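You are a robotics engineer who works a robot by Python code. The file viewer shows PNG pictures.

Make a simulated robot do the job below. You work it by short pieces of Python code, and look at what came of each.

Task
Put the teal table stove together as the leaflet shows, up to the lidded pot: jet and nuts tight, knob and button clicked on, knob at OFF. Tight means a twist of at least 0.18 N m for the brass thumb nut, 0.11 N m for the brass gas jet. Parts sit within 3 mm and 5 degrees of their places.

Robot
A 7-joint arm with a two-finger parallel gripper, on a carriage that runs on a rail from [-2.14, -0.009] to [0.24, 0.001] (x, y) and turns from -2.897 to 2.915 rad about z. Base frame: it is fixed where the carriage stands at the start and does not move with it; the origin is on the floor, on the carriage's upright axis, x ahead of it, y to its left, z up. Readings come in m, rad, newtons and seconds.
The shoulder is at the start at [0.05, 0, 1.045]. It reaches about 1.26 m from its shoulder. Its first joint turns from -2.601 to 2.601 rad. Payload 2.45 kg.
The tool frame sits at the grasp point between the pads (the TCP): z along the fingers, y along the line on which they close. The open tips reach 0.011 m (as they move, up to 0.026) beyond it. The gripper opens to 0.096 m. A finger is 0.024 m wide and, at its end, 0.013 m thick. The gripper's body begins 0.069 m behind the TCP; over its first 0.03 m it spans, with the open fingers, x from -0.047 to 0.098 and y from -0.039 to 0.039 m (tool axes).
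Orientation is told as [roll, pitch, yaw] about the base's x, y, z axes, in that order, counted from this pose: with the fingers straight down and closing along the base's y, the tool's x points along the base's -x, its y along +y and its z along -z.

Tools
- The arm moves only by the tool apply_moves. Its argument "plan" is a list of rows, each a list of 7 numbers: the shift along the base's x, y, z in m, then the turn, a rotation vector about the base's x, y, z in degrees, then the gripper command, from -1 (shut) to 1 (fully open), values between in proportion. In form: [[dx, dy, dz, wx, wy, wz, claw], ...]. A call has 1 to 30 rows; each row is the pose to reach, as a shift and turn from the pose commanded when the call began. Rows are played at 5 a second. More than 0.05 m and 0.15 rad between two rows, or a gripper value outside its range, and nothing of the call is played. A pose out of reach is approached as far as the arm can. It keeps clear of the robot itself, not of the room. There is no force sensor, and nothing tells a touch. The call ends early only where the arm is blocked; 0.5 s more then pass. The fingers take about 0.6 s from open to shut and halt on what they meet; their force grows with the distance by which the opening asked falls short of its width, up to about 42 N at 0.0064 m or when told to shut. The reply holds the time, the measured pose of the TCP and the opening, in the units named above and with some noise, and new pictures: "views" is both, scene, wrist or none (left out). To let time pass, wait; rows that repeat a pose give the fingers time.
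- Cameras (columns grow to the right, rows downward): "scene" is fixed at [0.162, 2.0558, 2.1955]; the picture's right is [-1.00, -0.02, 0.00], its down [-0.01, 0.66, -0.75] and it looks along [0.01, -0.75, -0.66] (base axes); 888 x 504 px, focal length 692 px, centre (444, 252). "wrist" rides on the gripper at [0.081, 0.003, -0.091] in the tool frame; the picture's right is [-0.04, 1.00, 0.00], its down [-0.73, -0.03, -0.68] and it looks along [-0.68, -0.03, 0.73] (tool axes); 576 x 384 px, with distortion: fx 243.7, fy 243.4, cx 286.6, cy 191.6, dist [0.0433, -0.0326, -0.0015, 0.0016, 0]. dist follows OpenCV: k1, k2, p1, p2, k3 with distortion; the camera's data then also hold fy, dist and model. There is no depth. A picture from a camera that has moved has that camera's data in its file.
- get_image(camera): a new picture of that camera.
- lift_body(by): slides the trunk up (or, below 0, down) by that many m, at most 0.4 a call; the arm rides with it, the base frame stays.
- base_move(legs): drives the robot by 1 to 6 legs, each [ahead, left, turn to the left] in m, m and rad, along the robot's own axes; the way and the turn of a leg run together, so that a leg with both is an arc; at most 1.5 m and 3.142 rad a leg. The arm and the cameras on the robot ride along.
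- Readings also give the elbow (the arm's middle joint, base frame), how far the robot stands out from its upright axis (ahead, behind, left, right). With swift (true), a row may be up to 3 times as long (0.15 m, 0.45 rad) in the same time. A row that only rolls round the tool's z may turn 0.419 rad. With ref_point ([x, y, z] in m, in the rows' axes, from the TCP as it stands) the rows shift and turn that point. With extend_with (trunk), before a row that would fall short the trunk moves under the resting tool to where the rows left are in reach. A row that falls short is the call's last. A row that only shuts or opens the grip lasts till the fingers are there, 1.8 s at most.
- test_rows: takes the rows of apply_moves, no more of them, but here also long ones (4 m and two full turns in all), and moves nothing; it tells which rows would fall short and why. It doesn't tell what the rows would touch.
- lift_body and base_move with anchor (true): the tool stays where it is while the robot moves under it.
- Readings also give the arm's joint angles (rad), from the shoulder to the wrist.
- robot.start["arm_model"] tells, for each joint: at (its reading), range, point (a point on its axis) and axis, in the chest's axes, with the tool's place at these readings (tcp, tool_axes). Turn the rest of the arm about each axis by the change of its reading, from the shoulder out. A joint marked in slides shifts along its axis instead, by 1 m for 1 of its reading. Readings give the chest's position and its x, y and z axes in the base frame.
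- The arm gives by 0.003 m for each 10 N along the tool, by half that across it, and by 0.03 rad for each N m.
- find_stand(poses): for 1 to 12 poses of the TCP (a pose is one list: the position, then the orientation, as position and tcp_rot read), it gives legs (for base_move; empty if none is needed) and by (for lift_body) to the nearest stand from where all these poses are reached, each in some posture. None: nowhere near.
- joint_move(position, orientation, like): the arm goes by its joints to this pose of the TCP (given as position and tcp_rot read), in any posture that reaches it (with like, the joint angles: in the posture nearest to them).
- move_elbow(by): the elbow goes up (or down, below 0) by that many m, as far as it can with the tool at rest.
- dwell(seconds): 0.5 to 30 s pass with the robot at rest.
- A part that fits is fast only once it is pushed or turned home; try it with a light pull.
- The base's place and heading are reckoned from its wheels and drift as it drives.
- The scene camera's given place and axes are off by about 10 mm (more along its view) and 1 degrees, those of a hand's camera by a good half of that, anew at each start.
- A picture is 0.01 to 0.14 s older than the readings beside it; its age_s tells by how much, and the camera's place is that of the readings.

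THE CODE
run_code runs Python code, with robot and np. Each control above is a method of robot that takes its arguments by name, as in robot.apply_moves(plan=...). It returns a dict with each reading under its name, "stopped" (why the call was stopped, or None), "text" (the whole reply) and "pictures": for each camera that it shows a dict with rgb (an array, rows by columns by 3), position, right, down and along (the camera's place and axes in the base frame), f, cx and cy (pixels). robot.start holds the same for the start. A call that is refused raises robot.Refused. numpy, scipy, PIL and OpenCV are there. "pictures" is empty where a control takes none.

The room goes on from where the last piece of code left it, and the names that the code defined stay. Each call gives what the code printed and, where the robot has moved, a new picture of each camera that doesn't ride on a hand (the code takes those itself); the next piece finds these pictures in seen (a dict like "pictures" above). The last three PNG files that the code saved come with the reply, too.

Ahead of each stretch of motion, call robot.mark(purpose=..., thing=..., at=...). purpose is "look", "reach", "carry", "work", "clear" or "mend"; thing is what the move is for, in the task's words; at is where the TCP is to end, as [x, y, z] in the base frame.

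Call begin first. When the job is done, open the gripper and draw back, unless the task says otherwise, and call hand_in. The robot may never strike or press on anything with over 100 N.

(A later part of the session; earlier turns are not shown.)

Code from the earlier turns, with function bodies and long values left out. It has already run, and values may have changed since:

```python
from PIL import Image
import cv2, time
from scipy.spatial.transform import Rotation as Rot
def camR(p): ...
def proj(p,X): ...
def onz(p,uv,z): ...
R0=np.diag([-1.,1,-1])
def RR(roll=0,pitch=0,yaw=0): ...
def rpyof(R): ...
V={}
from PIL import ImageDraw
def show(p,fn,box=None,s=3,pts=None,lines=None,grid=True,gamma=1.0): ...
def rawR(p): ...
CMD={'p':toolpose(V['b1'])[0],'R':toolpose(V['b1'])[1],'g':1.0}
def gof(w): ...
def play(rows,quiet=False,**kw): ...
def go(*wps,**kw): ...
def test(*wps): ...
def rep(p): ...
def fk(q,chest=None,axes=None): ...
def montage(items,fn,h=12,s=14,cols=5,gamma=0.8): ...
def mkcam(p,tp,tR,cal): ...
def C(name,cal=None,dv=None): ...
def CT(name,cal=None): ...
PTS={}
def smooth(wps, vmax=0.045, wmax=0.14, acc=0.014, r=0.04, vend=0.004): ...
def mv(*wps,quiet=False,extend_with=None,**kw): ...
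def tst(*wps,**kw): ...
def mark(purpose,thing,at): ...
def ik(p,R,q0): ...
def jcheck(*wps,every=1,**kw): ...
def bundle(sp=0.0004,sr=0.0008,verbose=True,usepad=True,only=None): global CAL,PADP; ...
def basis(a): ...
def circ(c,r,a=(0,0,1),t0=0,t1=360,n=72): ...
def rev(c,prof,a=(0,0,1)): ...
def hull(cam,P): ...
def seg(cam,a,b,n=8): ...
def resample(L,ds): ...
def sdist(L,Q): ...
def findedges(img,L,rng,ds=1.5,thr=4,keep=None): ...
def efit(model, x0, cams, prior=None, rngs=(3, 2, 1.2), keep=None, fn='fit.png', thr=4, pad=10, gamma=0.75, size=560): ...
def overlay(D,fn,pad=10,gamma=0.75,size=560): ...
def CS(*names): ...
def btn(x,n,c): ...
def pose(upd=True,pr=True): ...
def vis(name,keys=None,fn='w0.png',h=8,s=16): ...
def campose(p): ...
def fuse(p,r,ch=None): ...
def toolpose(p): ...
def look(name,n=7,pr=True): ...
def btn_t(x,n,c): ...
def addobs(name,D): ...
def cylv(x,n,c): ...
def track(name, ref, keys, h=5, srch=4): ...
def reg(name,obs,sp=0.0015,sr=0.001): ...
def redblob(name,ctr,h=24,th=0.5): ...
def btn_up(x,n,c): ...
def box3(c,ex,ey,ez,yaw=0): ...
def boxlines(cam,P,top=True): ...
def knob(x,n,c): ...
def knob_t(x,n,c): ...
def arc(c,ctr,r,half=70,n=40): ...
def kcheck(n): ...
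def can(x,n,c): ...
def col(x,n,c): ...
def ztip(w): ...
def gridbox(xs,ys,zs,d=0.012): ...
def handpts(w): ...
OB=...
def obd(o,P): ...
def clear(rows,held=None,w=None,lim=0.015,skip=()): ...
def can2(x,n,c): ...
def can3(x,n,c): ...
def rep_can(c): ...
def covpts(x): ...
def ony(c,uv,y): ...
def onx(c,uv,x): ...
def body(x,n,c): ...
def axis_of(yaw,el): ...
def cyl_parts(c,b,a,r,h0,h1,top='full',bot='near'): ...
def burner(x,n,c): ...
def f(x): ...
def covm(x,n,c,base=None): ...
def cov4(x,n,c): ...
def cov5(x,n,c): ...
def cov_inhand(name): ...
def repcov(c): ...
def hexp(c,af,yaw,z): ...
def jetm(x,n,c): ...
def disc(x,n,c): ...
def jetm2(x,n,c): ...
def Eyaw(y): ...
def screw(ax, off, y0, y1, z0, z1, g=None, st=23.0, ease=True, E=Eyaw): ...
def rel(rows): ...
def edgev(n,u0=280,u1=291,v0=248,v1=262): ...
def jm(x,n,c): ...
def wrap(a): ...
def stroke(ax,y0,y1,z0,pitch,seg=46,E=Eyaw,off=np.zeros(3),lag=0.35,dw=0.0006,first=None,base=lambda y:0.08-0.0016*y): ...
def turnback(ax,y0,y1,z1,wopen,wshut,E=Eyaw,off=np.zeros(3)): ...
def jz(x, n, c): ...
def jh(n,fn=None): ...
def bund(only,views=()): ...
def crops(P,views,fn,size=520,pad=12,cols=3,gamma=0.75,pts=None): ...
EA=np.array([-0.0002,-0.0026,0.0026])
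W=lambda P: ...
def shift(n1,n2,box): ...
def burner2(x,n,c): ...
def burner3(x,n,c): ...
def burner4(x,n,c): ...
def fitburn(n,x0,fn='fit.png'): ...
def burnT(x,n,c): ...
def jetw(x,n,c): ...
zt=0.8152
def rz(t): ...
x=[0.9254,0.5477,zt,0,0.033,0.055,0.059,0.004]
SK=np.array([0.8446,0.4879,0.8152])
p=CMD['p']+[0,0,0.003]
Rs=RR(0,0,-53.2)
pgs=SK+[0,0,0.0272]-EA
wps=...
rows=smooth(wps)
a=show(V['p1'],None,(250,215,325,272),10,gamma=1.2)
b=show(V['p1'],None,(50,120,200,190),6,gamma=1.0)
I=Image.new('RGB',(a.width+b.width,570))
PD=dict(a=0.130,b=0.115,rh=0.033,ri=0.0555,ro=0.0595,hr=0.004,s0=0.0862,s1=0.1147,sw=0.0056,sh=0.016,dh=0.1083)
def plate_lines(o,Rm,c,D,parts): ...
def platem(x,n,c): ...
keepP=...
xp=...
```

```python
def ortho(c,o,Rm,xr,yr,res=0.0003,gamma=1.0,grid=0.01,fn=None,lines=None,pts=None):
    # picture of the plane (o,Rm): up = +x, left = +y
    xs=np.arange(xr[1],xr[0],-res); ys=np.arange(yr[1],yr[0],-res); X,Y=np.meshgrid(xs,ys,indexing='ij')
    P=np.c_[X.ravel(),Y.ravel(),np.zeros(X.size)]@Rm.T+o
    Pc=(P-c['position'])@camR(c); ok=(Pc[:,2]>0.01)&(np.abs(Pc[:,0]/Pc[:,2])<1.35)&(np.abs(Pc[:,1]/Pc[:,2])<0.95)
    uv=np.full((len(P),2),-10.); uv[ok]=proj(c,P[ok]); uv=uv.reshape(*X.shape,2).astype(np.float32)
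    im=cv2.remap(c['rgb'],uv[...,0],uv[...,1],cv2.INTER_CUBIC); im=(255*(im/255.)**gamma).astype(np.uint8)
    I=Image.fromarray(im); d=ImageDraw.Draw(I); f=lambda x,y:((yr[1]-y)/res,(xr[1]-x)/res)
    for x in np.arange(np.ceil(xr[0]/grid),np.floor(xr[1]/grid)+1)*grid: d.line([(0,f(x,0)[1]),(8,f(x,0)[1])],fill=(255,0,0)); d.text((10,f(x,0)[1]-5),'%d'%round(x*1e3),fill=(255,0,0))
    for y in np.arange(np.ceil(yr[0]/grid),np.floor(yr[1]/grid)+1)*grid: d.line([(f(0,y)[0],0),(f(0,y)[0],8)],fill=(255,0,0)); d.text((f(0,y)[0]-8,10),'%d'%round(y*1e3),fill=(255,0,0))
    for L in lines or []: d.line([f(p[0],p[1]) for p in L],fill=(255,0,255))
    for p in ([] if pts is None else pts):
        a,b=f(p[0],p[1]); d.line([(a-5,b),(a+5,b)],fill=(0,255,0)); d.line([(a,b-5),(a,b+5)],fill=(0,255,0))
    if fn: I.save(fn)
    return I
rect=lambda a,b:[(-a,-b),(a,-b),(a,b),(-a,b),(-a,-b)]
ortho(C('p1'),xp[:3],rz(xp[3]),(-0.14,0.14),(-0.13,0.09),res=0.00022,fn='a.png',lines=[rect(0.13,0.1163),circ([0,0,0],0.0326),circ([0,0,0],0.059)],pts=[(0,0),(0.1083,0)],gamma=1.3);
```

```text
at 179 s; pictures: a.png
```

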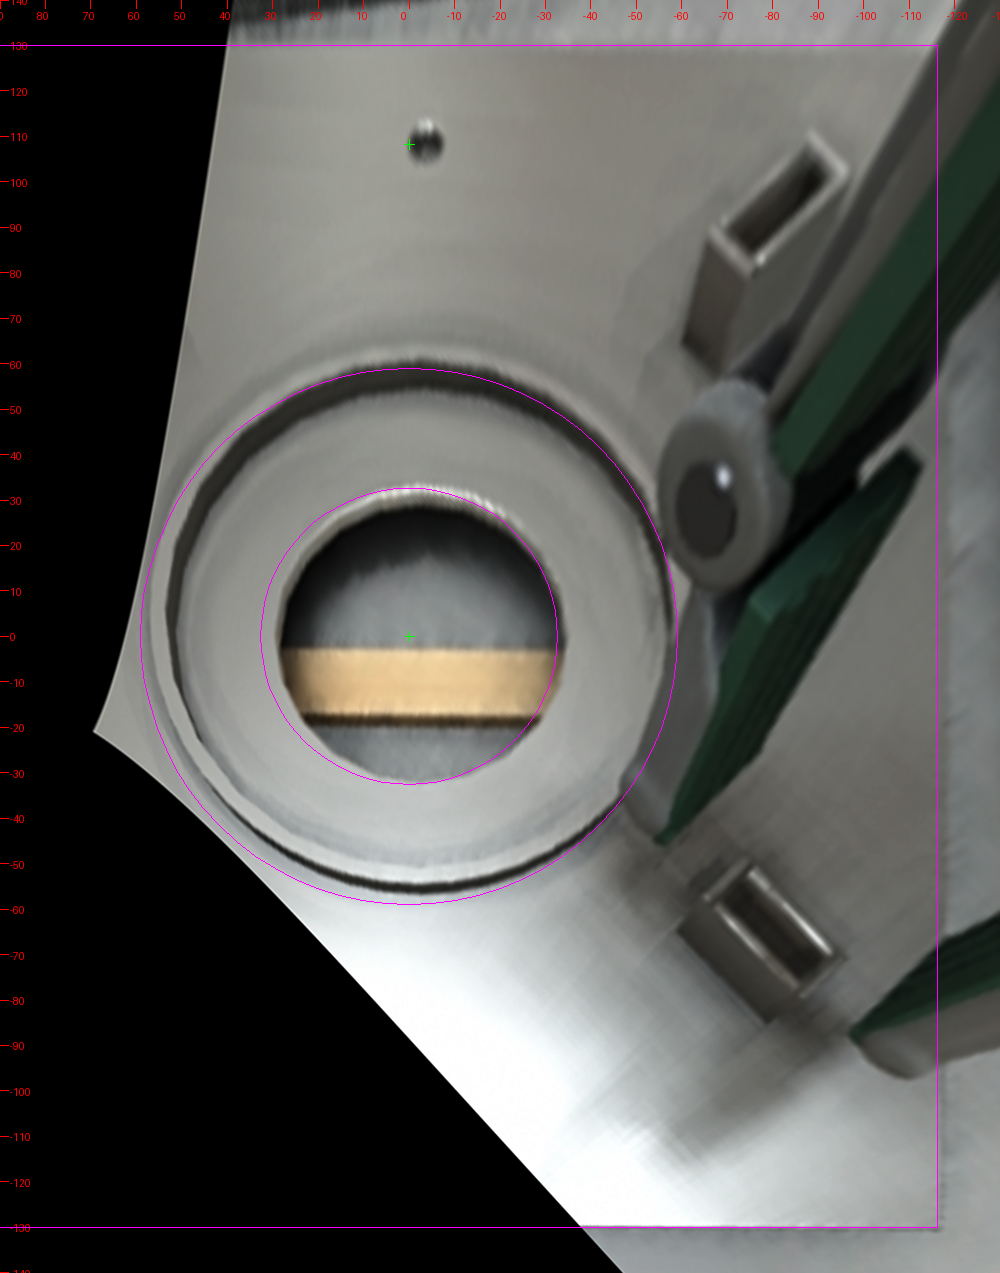

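```python
o0=xp[:3]+rz(xp[3])@[0,-0.0023,0]; o0[2]=0.8152
def platem1(x,n,c):
    D=dict(PD,a=x[4],b=x[5],rh=x[6],ri=x[7],ro=x[8],hr=x[9])
    return plate_lines(np.array(x[:3]),rz(x[3]),c,D,('ring','hole','right','front','rear'))
xp=efit(platem1,[*o0,np.radians(-8.45),0.130,0.1147,0.0322,0.0535,0.0568,0.004],{'p1':C('p1')},prior=[.01,.01,.00001,.1,.005,.005,.003,.003,.003,.002],keep=keepP,size=900,thr=2.5,rngs=(2,1.5,1.2))
PD.update(a=xp[4],b=xp[5],rh=xp[6],ri=xp[7],ro=xp[8],hr=xp[9]); print(np.degrees(xp[3]),PD)
c=C('p1'); Rm=rz(xp[3]); loc=lambda P:(Rm.T@(P-xp[:3]))
print('rear hole',loc(onz(c,(69.0,175.6),0.8152)))
for nm,uv,z in (('FRb1',(263.8,260.6),0),('FRb2',(310.6,259.2),0),('FRt1',(262.2,247.3),.016),('FRt2',(311.5,245.8),.016),('FRt3',(310.3,228.2),.016),('RRb1',(160.8,166.3),0),('RRt1',(153.5,151.5),.016),('RRt2',(168.3,152.3),.016),('RRt3',(177.2,132.5),.016),('RRt4',(164.2,132.3),.016)):
    P=onz(c,uv,0.8152+z); l=loc(P); q=rz(np.radians(135 if nm[0]=='F' else 45))@l; print(nm,(l*1e3).round(1),'radial/tang',(q[:2]*1e3).round(1),'tool',(c['tR'].T@(P-c['tp'])*1e3).round(1))
```

```text
fit [ 0.9259  0.5447  0.8152 -0.1478  0.1298  0.1161  0.0325  0.0538  0.0573  0.0046] sd [0.0002 0.0001 0.     0.0027 0.0002 0.0003 0.0002 0.0002 0.0002 0.0001] rms px 0.27 n 885
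-8.466009812945499 {'a': np.float64(0.12983357802899956), 'b': np.float64(0.11609175916187175), 'rh': np.float64(0.03245463366926173), 'ri': np.float64(0.05379728467027512), 'ro': np.float64(0.05730248676188667), 'hr': np.float64(0.004641639912432336), 's0': 0.0862, 's1': 0.1147, 'sw': 0.0056, 'sh': 0.016, 'dh': 0.1083}
rear hole [ 0.1079 -0.     -0.    ]
FRb1 [-64.8 -56.4  -0. ] radial/tang [85.7 -6. ] tool [ 6.5 13.4 51.3]
FRb2 [-85.4 -76.9  -0. ] radial/tang [114.8  -6. ] tool [  6.6 -15.7  51.3]
FRt1 [-65.1 -56.3  16. ] radial/tang [85.8 -6.3] tool [ 6.8 13.3 35.3]
FRt2 [-85.1 -76.3  16. ] radial/tang [114.1  -6.2] tool [  6.8 -15.   35.3]
FRt3 [-76.8 -85.3  16. ] radial/tang [114.6   6. ] tool [ -5.4 -15.5  35.3]
RRb1 [ 65.  -56.8  -0. ] radial/tang [86.2  5.8] tool [-85.9 104.6  51.8]
RRt1 [ 64.7 -56.7  16. ] radial/tang [85.8  5.7] tool [-85.6 104.5  35.8]
RRt2 [ 55.2 -64.3  16. ] radial/tang [84.5 -6.4] tool [-84.3  92.4  35.8]
RRt3 [ 76.4 -84.2  16. ] radial/tang [113.6  -5.6] tool [-113.4   93.1   35.9]
RRt4 [ 84.8 -76.5  16. ] radial/tang [114.1   5.9] tool [-113.9  104.6   35.9]
at 179 s; pictures: fit.png
```

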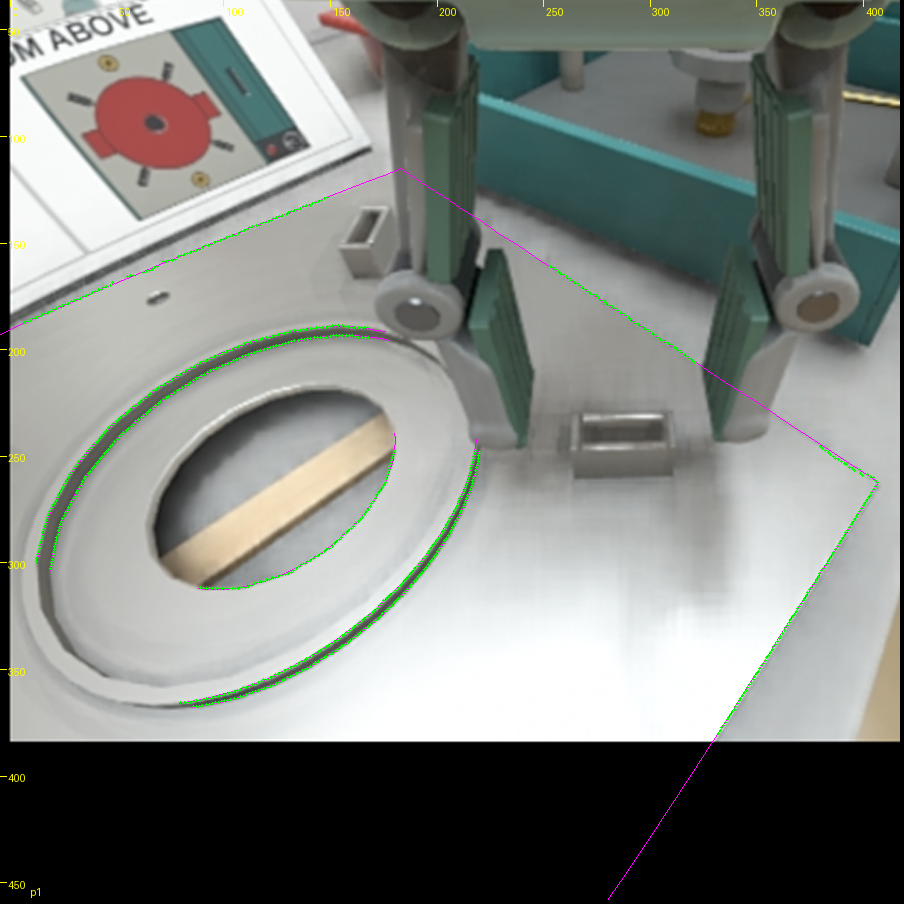

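```python
PD.update(s0=0.0857,s1=0.1143,sw=0.006,dh=0.108)
p=CMD['p']+c['tR']@[0.0006,-0.0010,0.0240]
mv(dict(p=p,R=RR(0,0,-53.45),g=gof(0.038)),acc=0.008,vend=0.003)
go(dict(g=-1))
look('p2'); show(V['p2'],'a.png',None,2)
keepP2=lambda u,v:(3<u<573 and 3<v<381) and not(180<u<266 and v<249) and not(305<u<392 and v<247) and not (135<u<182 and v<150)
def plateT(x,n,c):
    return plate_lines(np.array(x[:3]),Rot.from_rotvec(x[3:6]).as_matrix()@RPT,c,PD,('ring','hole','right','front','rear'))
c1=C('p1'); RPT=c1['tR'].T@rz(xp[3]); RPT=Rot.from_rotvec(np.round(Rot.from_matrix(RPT).as_rotvec(),4)).as_matrix()
RPT=R0.T@rz(np.radians(45))
xT=efit(plateT,[*(RPT@[0.1*np.cos(np.pi/4),0.1*np.sin(np.pi/4),0]+[0,0,0.027]),0,0,0],{'p2':CT('p2')},prior=[.01]*3+[.1]*3,keep={'p2':keepP2},size=900,thr=2.5,rngs=(3,2,1.2))
print(xT[:3]*1e3,np.degrees(xT[3:]))
```

```text
t 179.9 cmd [0.8437 0.4903 0.8398] [  0.     0.   -53.45] read [0.844, 0.4852, 0.8428] [  0.06  -0.4  -53.11] w 0.0377 q [-0.681, 1.395, 0.161, 0.161, -0.003, -1.395, 1.613]
t 180.7 cmd [0.8437 0.4903 0.8398] [  0.     0.   -53.45] read [0.8445, 0.4859, 0.8431] [  0.06  -0.4  -53.11] w 0.0288 q [-0.681, 1.396, 0.161, 0.161, -0.003, -1.396, 1.613]
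p2 pose [0.8448 0.4875 0.8425] [  0.03  -0.24 -53.24] err mm [ 1.  -2.8  2.7] deg [-0.18 -0.17  0.21] spread [1.8 1.  0.9]
fit [-0.0011  0.1001  0.027  -0.0005  0.0053  0.0032] sd [0.0001 0.0001 0.0001 0.0013 0.0017 0.0014] rms px 0.25 n 848
[ -1.1368 100.1192  27.0206] [-0.0309  0.3033  0.1848]
at 181 s; pictures: scene, a.png, fit.png
```

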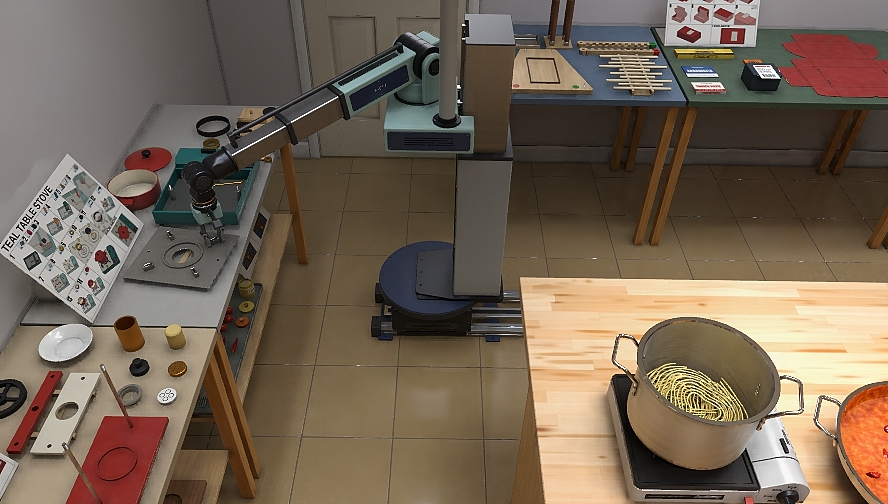

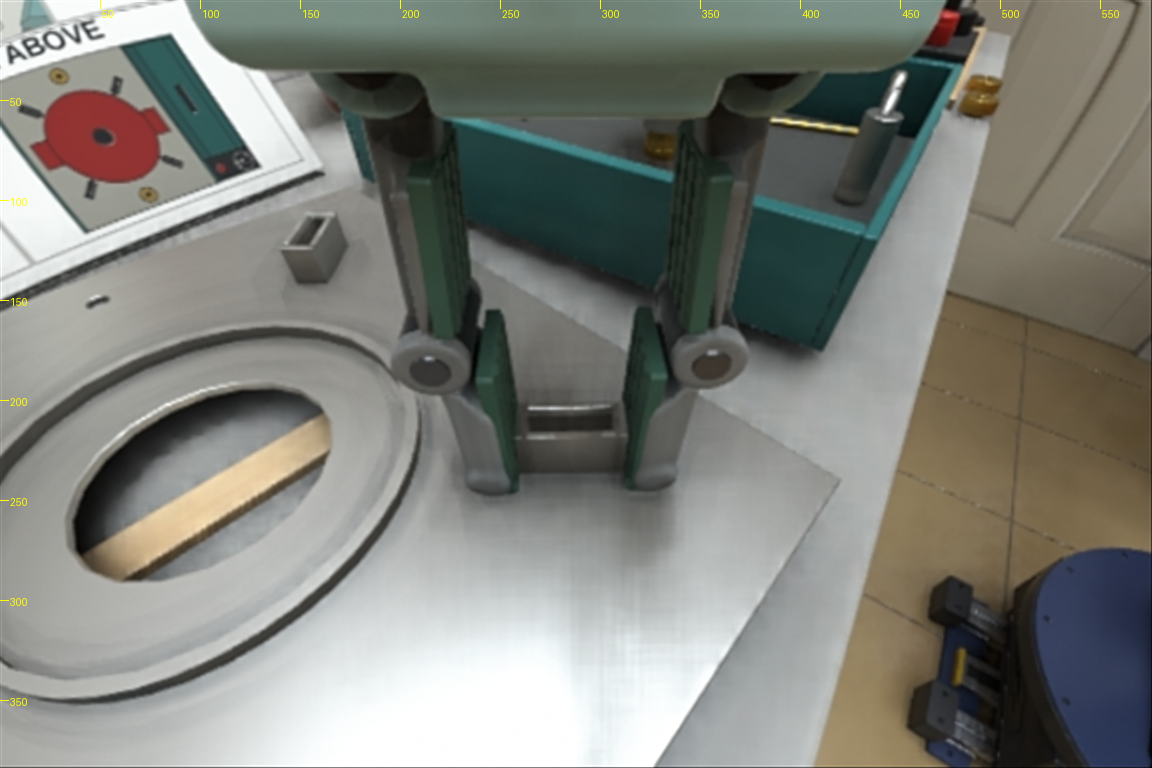

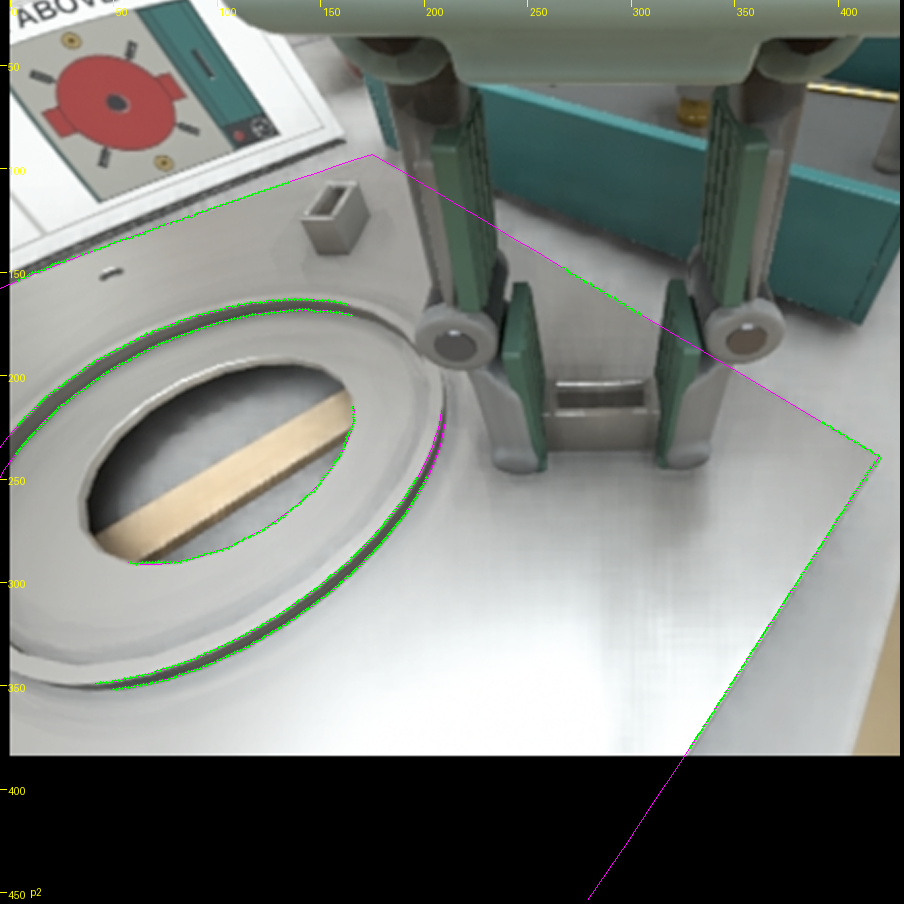

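```python
mark('carry','top plate',[0.8575,0.199,0.883])
go(dict(p=CMD['p']+[0,0,0.002]),dict(p=CMD['p']+[0,0,0.006]),dict(p=CMD['p']+[0,0,0.012]),dict(p=CMD['p']+[0,0,0.019]),dict(p=CMD['p']+[0,0,0.025]))
look('p3'); show(V['p3'],'a.png',None,2)
def fitplate(n,x0,rngs=(6,4,2,1.2),fn='fit.png'):
    x=efit(plateT,x0,{n:CT(n)},prior=[.01]*3+[.1]*3,keep={n:keepP2},size=900,thr=2.5,rngs=rngs,fn=fn)
    print(x[:3]*1e3,np.degrees(x[3:])); return x
xT3=fitplate('p3',xT)
```

```text
t 182.2 cmd [0.8437 0.4903 0.8648] [  0.     0.   -53.45] read [0.8429, 0.4865, 0.8666] [  0.     0.17 -53.11] w 0.0288 q [-0.682, 1.426, 0.157, 0.157, 0.002, -1.428, 1.613]
p3 pose [0.8416 0.4876 0.8658] [ -0.05   0.1  -53.17] err mm [-2.1 -2.7  1. ] deg [0.04 0.1  0.28] spread [1.4 2.3 1.6]
fit [-0.0011  0.1001  0.0281  0.01    0.0048  0.003 ] sd [0.0001 0.0001 0.0001 0.0014 0.0018 0.0015] rms px 0.3 n 853
[ -1.0555 100.1441  28.125 ] [0.5748 0.2765 0.1709]
at 182 s; pictures: scene, a.png, fit.png
```

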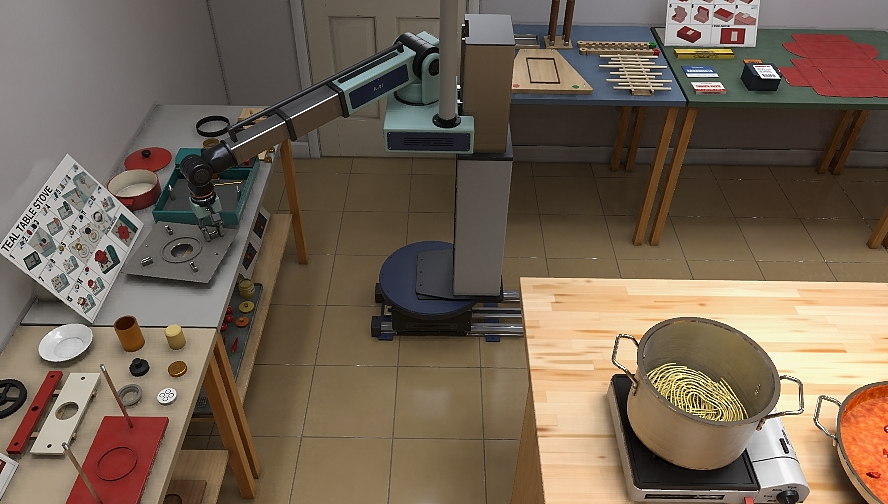

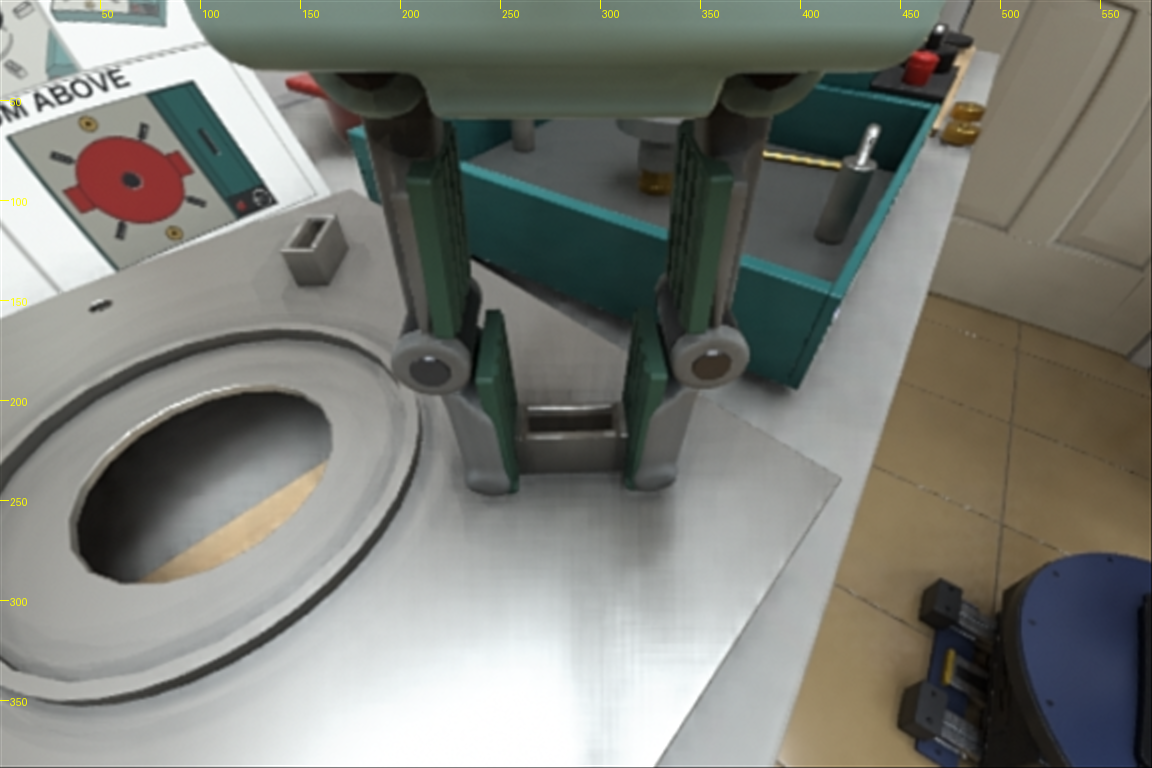

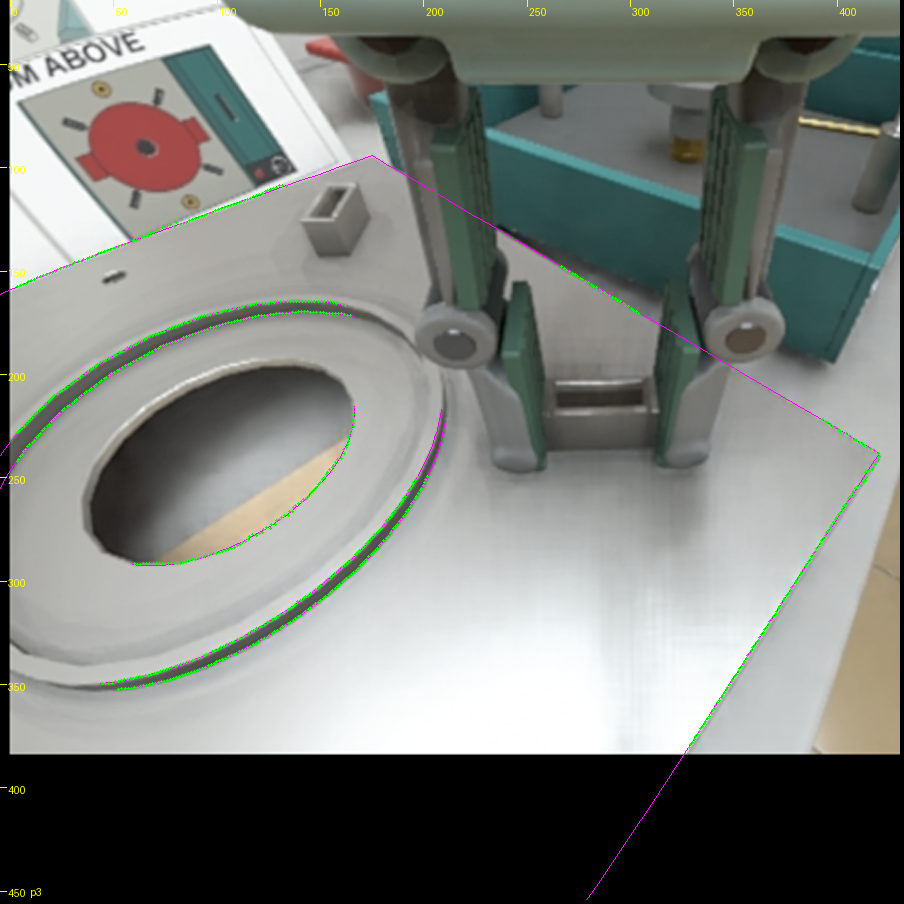

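```python
PC=np.array([0.9284,0.26975,0.0]); PYAW=np.radians(0.24)
RinT=Rot.from_rotvec(xT3[3:6]).as_matrix()@RPT; oinT=xT3[:3]
Rt=rz(PYAW)@RinT.T; Rt=Rot.from_rotvec(-np.radians([0.0,0.1,0.2])).as_matrix()@Rt
ph=PC+[0,0,0.8815]-Rt@oinT-np.array([-0.0005,-0.0026,0.0015]); print(ph,np.degrees(rpyof(Rt)))
HELD=gridbox((-0.13,0.13),(-0.116,0.116),(-0.003,0.0),0.01)@RinT.T+oinT
OB.pop('plate'); OB.pop('sock')
wps=[dict(p=[CMD['p'][0],CMD['p'][1],0.925],r=0.025),dict(p=[ph[0],ph[1],0.927],R=Rt,r=0.015),dict(p=ph)]
rows=smooth(wps,vmax=0.03,acc=0.007,vend=0.003); clear(rows,held=HELD,w=0.0288,lim=0.02); jcheck(*wps)
play(rows)
look('p4'); show(V['p4'],'a.png',None,2)
xT4=fitplate('p4',xT3)
```

```text
[0.8573 0.2019 0.907 ] [  0.6447  -0.3485 -44.7909]
clearance mm (row of 16): {'held:cover': (2.4, 14), 'held:button': (16.3, 15), 'held:fstud': (8.3, 15), 'held:rstud': (8.8, 15), 'held:boss': (12.8, 15), 'held:burner': (18.4, 15)}
11 rows; min [-0.68  1.45  0.09  0.09 -0.   -1.5   1.1 ] max [-0.32  1.5   0.16  0.16  0.   -1.45  1.62] end [-0.32  1.46  0.09  0.09 -0.   -1.45  1.1 ] OK max step [0.06 0.04 0.01 0.01 0.   0.04 0.08]
t 186.1 cmd [0.8573 0.2019 0.907 ] [  0.64  -0.35 -44.79] read [0.8587, 0.1974, 0.9105] [  0.57  -0.29 -44.58] w 0.0288 q [-0.309, 1.464, 0.091, 0.091, 0.0, -1.452, 1.089]
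p4 pose [0.8575 0.1987 0.9096] [  0.61  -0.32 -44.66] err mm [ 0.3 -3.2  2.6] deg [-0.    0.04  0.13] spread [2.5 0.2 0.7]
fit [-0.0011  0.1001  0.0283  0.0102  0.0053  0.0028] sd [0.0001 0.0001 0.0001 0.0013 0.0017 0.0014] rms px 0.23 n 855
[ -1.0814 100.1437  28.2534] [0.584  0.3026 0.1591]
at 186 s; pictures: scene, a.png, fit.png
```

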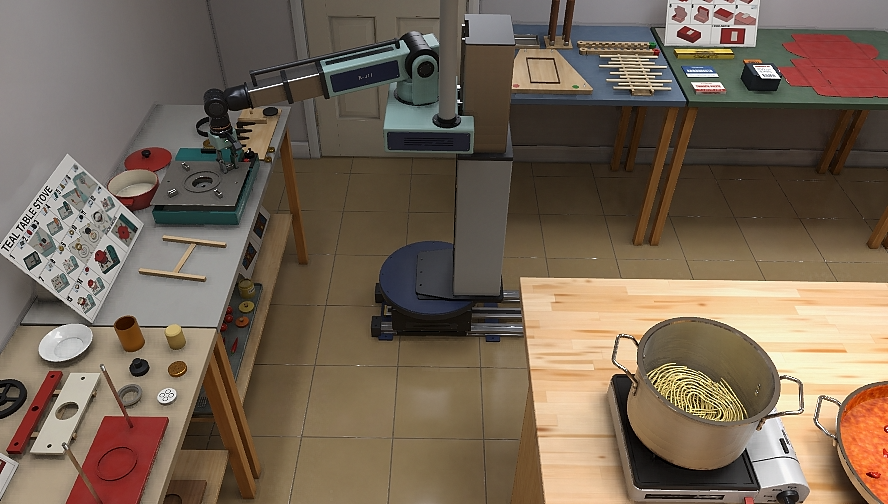

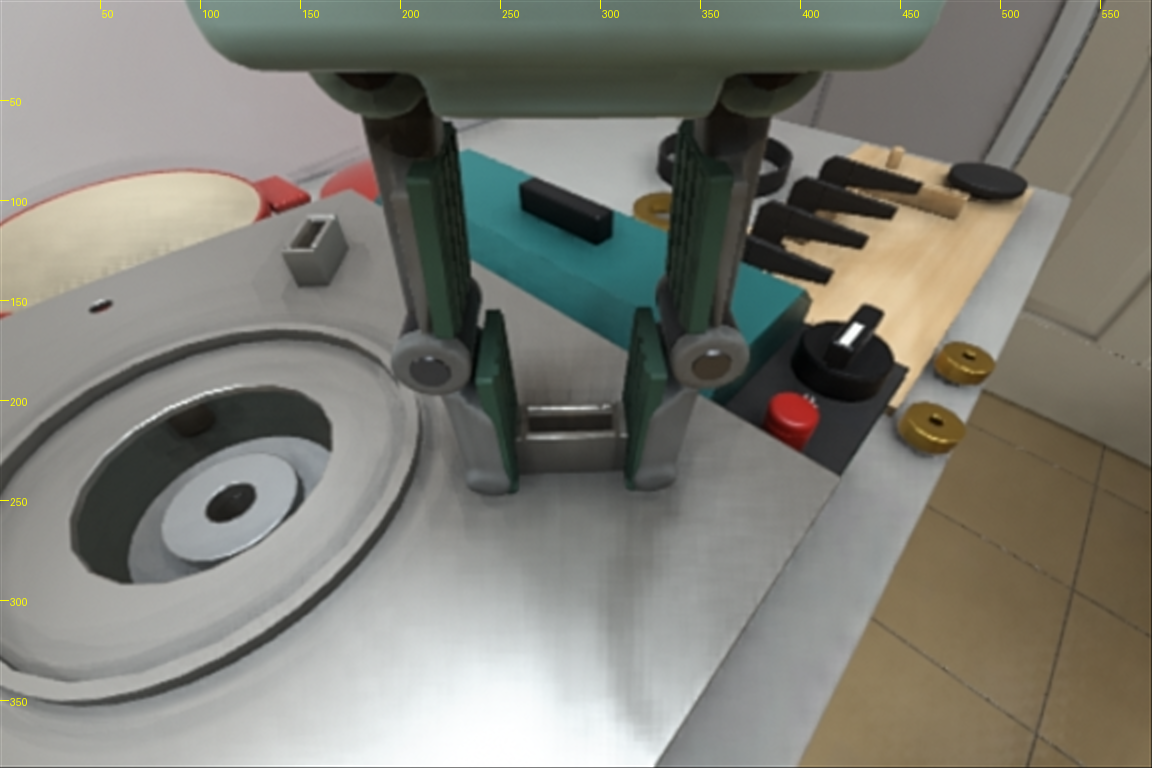

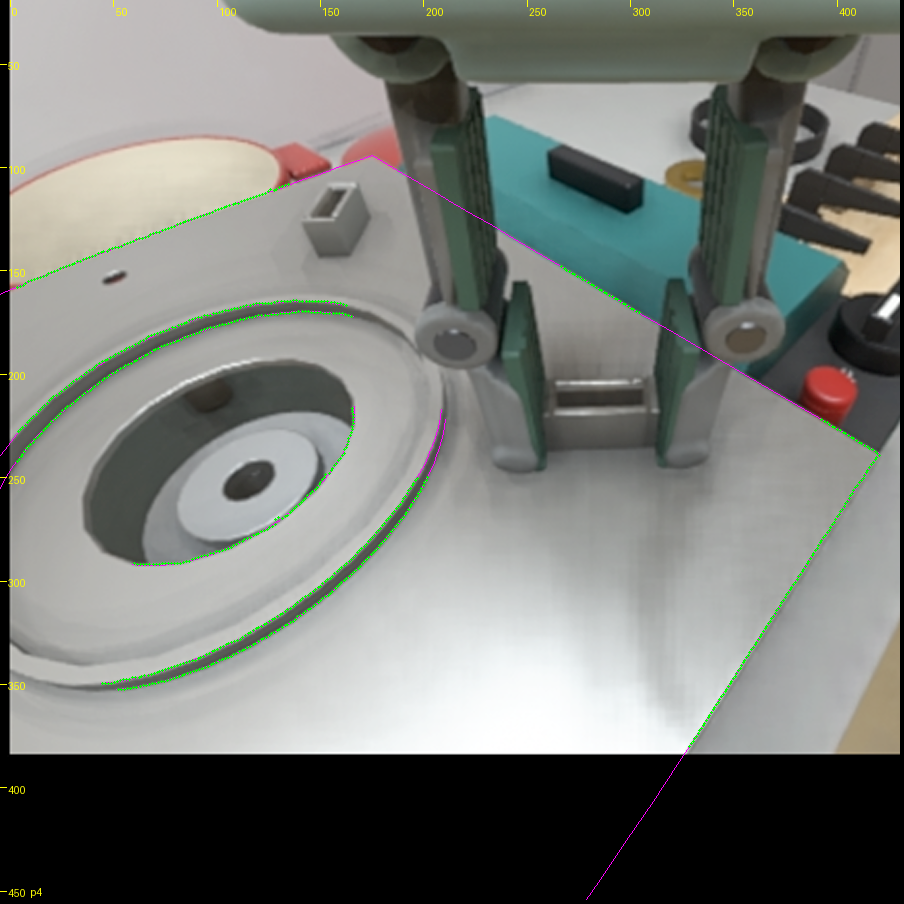

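```python
print(vis('p4',keys=['pan_nr','pan_fr','nut1','nut2','sup1','sup2','sup3','sup4','peg','brd_fr','brd_nr']))
c=C('p4')
def bossm(x,n,c): return [proj(c,circ([x[0],x[1],x[2]],0.018)),proj(c,circ([x[0],x[1],x[2]],0.0064))]
xq=efit(bossm,[0.9283,0.2698,0.8666],{'p4':c},prior=[.005,.005,.00001],keep={'p4':lambda u,v:v<275-(u-120)*0.65},rngs=(4,2,1.2))
print('plate centre',c['tp']+c['tR']@xT4[:3])
```

```text
{'pan_fr': array([403.7745, 160.1938]), 'pan_nr': array([455.9533, 183.4672]), 'brd_fr': array([432.6724,  70.7035]), 'nut1': array([485.4608, 177.3796]), 'peg': array([450.1812,  73.2871]), 'brd_nr': array([517.9261,  93.4607]), 'sup4': array([462.2992,  90.755 ]), 'sup3': array([449.0523, 103.3621]), 'sup2': array([434.0531, 118.0991]), 'sup1': array([416.0126, 135.9335]), 'nut2': array([468.9342, 209.9542])}
fit [0.9285 0.2709 0.8666] sd [0.0001 0.0001 0.    ] rms px 0.43 n 162
plate centre [0.929  0.2693 0.8824]
at 186 s; pictures: w0.png, fit.png
```

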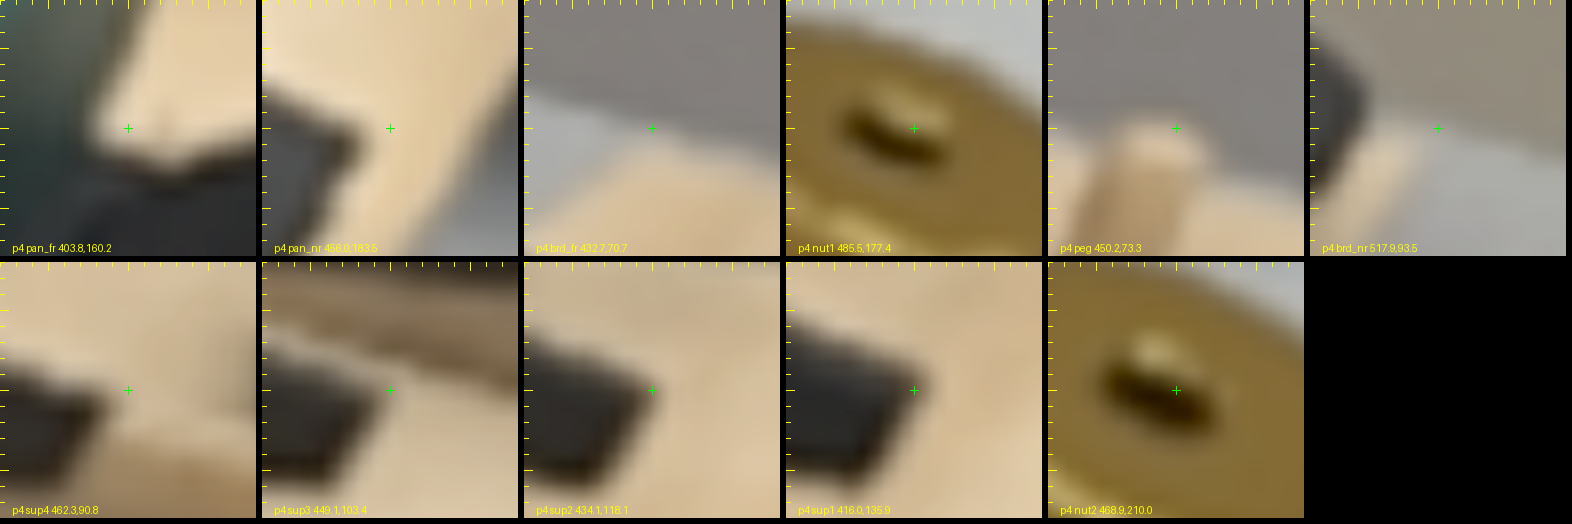

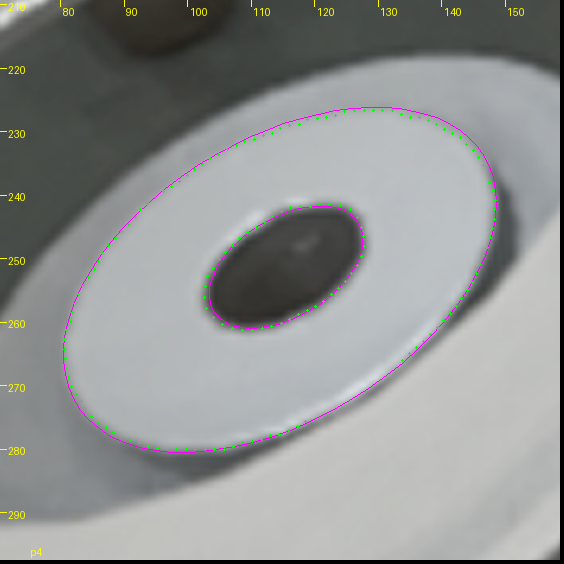

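```python
uvb=proj(c,xq[:3])[0]; PTS['boss']=np.array([0.9282,0.2699,0.8666])
o={'pan_nr':(454.6,183.9),'nut1':(484.6,177.2),'nut2':(467.9,209.5),'peg':(449.3,74.0),'brd_fr':(432.6,71.5),'brd_nr':(517.3,93.7),'boss':tuple(uvb)}
c=reg('p4',o)
def holes(c,x):
    Rm=c['tR']@Rot.from_rotvec(x[3:6]).as_matrix()@RPT; o=c['tp']+c['tR']@x[:3]
    f,r=o+Rm@[-0.108,0,0],o+Rm@[0.108,0,0]
    print('centre',o,'rpy',Rot.from_matrix(Rm).as_euler('xyz',degrees=True).round(2),'stud-hole front',((PTS['fstud']-f)*1e3).round(1),'rear',((PTS['rstud']-r)*1e3).round(1)); return o,Rm
holes(c,xT4);
```

```text
reg p4 dv deg [-0.03 -0.06 -0.02] mm [-0.62 -0.88  0.15] tp [0.8569 0.1978 0.9097] err [-0.34 -4.09  2.74] res {'pan_nr': (0.1, -0.1), 'nut1': (-0.1, 0.5), 'nut2': (0.0, 0.8), 'peg': (0.2, -0.4), 'brd_fr': (-0.6, -0.5), 'brd_nr': (-0.0, 0.0), 'boss': (0.1, -0.2)}
centre [0.9284 0.2684 0.8826] rpy [-0.02 -0.09  0.17] stud-hole front [ -0.3   1.4 -12. ] rear [  0.3   1.5 -12.7]
at 186 s; pictures: none, as the robot has not moved
```

```python
addobs('p4',{k:v for k,v in o.items() if k!='boss'})
mv(dict(p=CMD['p']+[0,0.0012,-0.0075]),acc=0.003,vend=0.002)
def regp(n,ref):
    o=track(n,ref,['pan_nr','nut1','nut2','peg','brd_nr']); c=C(n)
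    xq=efit(bossm,[0.9283,0.2698,0.8666],{n:c},prior=[.005,.005,.00001],rngs=(4,2,1.2),fn=None)
    o['boss']=tuple(proj(c,xq[:3])[0]); return reg(n,o)
look('p5'); c=regp('p5','p4'); xT5=fitplate('p5',xT4,rngs=(3,2,1.2),fn=None); holes(c,xT5)
show(V['p5'],'a.png',(0,120,230,360),4,pts=proj(c,PTS['rstud']));
```

```text
t 186.9 cmd [0.8573 0.2031 0.8995] [  0.64  -0.35 -44.79] read [0.8572, 0.199, 0.9032] [  0.69  -0.23 -44.75] w 0.0288 q [-0.311, 1.452, 0.091, 0.091, 0.003, -1.44, 1.093]
p5 pose [0.8571 0.2005 0.9024] [  0.73  -0.2  -44.71] err mm [-0.1 -2.6  2.9] deg [0.16 0.05 0.08] spread [1.1 1.  0.6]
fit [0.9276 0.2704 0.8666] sd [0.0001 0.0002 0.    ] rms px 0.5 n 176
reg p5 dv deg [ 0.17 -0.08 -0.01] mm [-0.18 -0.6   0.27] tp [0.857  0.1999 0.9027] err [-0.3  -3.17  3.17] res {'pan_nr': (0.4, -0.3), 'nut1': (-0.2, 0.4), 'nut2': (-0.1, 0.5), 'peg': (0.1, -0.6), 'brd_nr': (-0.5, 0.2), 'boss': (-0.0, -0.2)}
fit [-0.0011  0.1001  0.0283  0.0099  0.0051  0.0028] sd [0.0001 0.0001 0.0001 0.0013 0.0017 0.0013] rms px 0.23 n 844
[ -1.1034 100.1225  28.2847] [0.5663 0.2904 0.1606]
centre [0.9285 0.2706 0.876 ] rpy [ 0.34 -0.12  0.12] stud-hole front [-0.4 -0.9 -5.3] rear [ 0.2 -0.6 -6.1]
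at 187 s; pictures: scene, a.png
```

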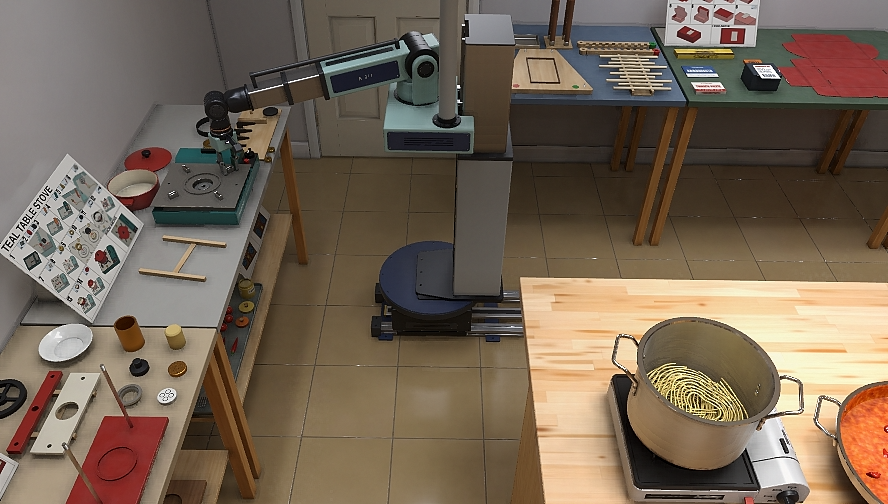

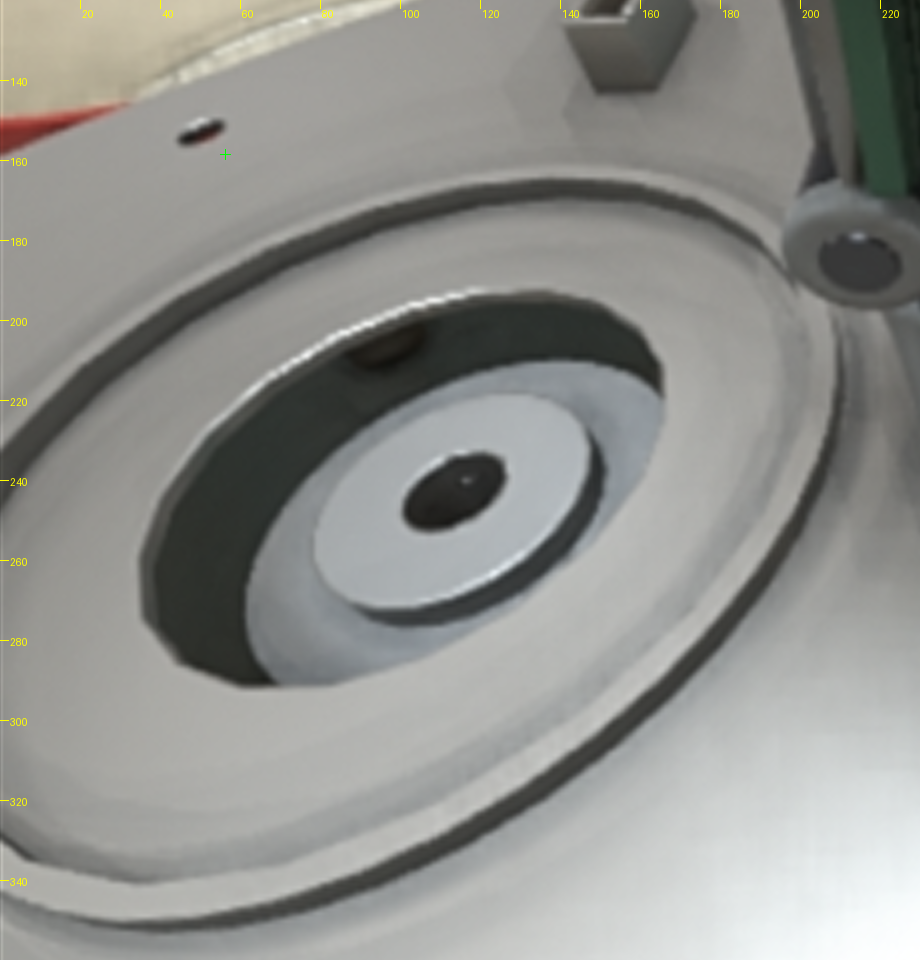

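```python
p0=CMD['p']+[0,-0.0005,0]
go(dict(p=p0-[0,0,0.001]),dict(p=p0-[0,0,0.0085],v=0.002))
look('p6'); c=regp('p6','p5'); xT6=fitplate('p6',xT5,rngs=(4,2,1.2),fn=None); holes(c,xT6)
show(V['p6'],'a.png',(0,120,230,360),4,pts=proj(c,PTS['rstud']));
```

```text
t 188.3 cmd [0.8573 0.2026 0.891 ] [  0.64  -0.35 -44.79] read [0.8579, 0.1992, 0.895] [  0.69  -0.17 -44.75] w 0.0288 q [-0.311, 1.44, 0.091, 0.091, 0.003, -1.428, 1.091]
p6 pose [0.8563 0.2    0.8946] [  0.69  -0.19 -44.7 ] err mm [-1.  -2.7  3.6] deg [0.14 0.08 0.09] spread [2.  0.9 0.7]
fit [0.9269 0.2702 0.8666] sd [0.0001 0.0002 0.    ] rms px 0.49 n 179
reg p6 dv deg [ 0.18 -0.02 -0.02] mm [ 0.46 -0.4   0.27] tp [0.8567 0.1996 0.8948] err [-0.51 -3.06  3.85] res {'pan_nr': (-0.1, 0.1), 'nut1': (0.1, 0.1), 'nut2': (0.2, 0.2), 'peg': (-0.2, -0.0), 'brd_nr': (-0.2, 0.1), 'boss': (-0.0, -0.3)}
fit [-0.0011  0.1001  0.0283  0.01    0.0035  0.003 ] sd [0.0001 0.0001 0.0001 0.0013 0.0017 0.0014] rms px 0.23 n 853
[ -1.1342 100.1173  28.3135] [0.5735 0.2015 0.1701]
centre [0.9283 0.2702 0.868 ] rpy [ 0.27 -0.09  0.11] stud-hole front [-0.2 -0.5  2.6] rear [ 0.4 -0.1  1.9]
at 188 s; pictures: scene, a.png
```

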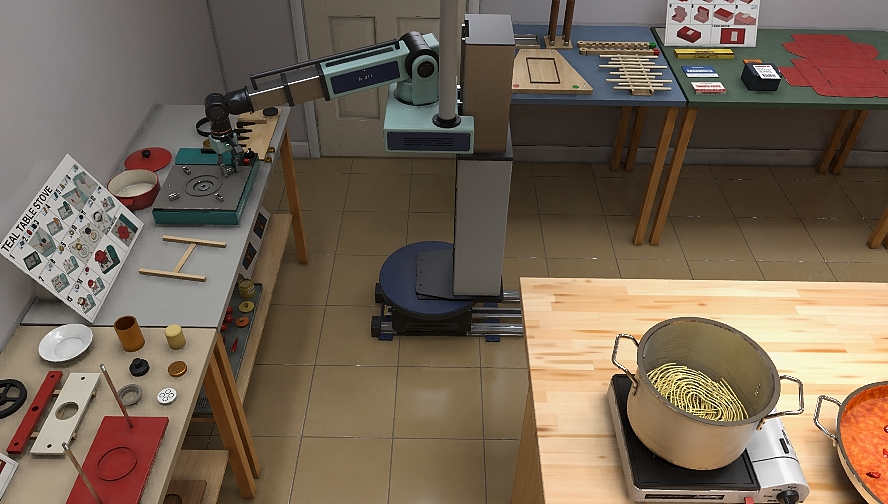

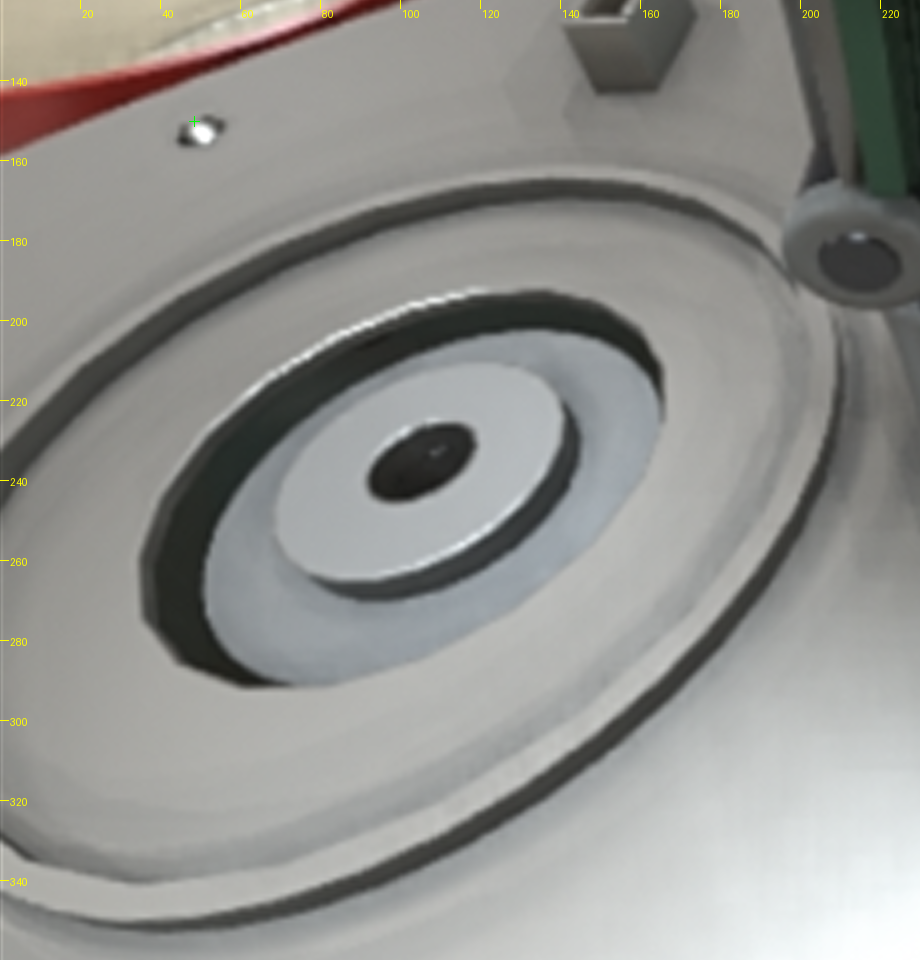

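```python
go(dict(p=CMD['p']+[0,-0.0002,-0.0132],R=RR(0.25,-0.2,-44.79),v=0.003))
look('p7'); c=regp('p7','p6'); xT7=fitplate('p7',xT6,rngs=(4,2,1.2),fn=None); holes(c,xT7)
show(V['p7'],'a.png',None,2,pts=proj(c,PTS['rstud']));
```

```text
t 189.7 cmd [0.8573 0.2024 0.8778] [  0.25  -0.2  -44.79] read [0.8575, 0.1997, 0.8848] [  0.92  -0.23 -44.75] w 0.0288 q [-0.311, 1.422, 0.093, 0.093, 0.003, -1.408, 1.094]
p7 pose [0.8573 0.2007 0.8832] [  0.81  -0.2  -44.8 ] err mm [ 0.  -1.7  5.4] deg [ 0.4  -0.4  -0.01] spread [2.8 0.7 1.7]
fit [0.9279 0.271  0.8666] sd [0.0001 0.0001 0.    ] rms px 0.54 n 186
reg p7 dv deg [ 0.13 -0.03 -0.01] mm [-0.81 -1.16  0.6 ] tp [0.8565 0.1995 0.8838] err [-0.76 -2.9   5.98] res {'pan_nr': (0.2, 0.1), 'nut1': (0.2, 0.1), 'nut2': (-0.2, -0.1), 'peg': (0.0, -0.0), 'brd_nr': (-0.2, 0.1), 'boss': (-0.0, -0.1)}
fit [-0.0011  0.1002  0.0286  0.0139  0.0037  0.0031] sd [0.0001 0.0001 0.0001 0.0013 0.0017 0.0014] rms px 0.22 n 850
[ -1.0776 100.1718  28.5993] [0.7967 0.2122 0.1788]
centre [0.9282 0.2701 0.8568] rpy [ 0.15 -0.03  0.01] stud-hole front [-0.1 -0.7 13.7] rear [ 0.5  0.1 13.2]
at 190 s; pictures: scene, a.png
```

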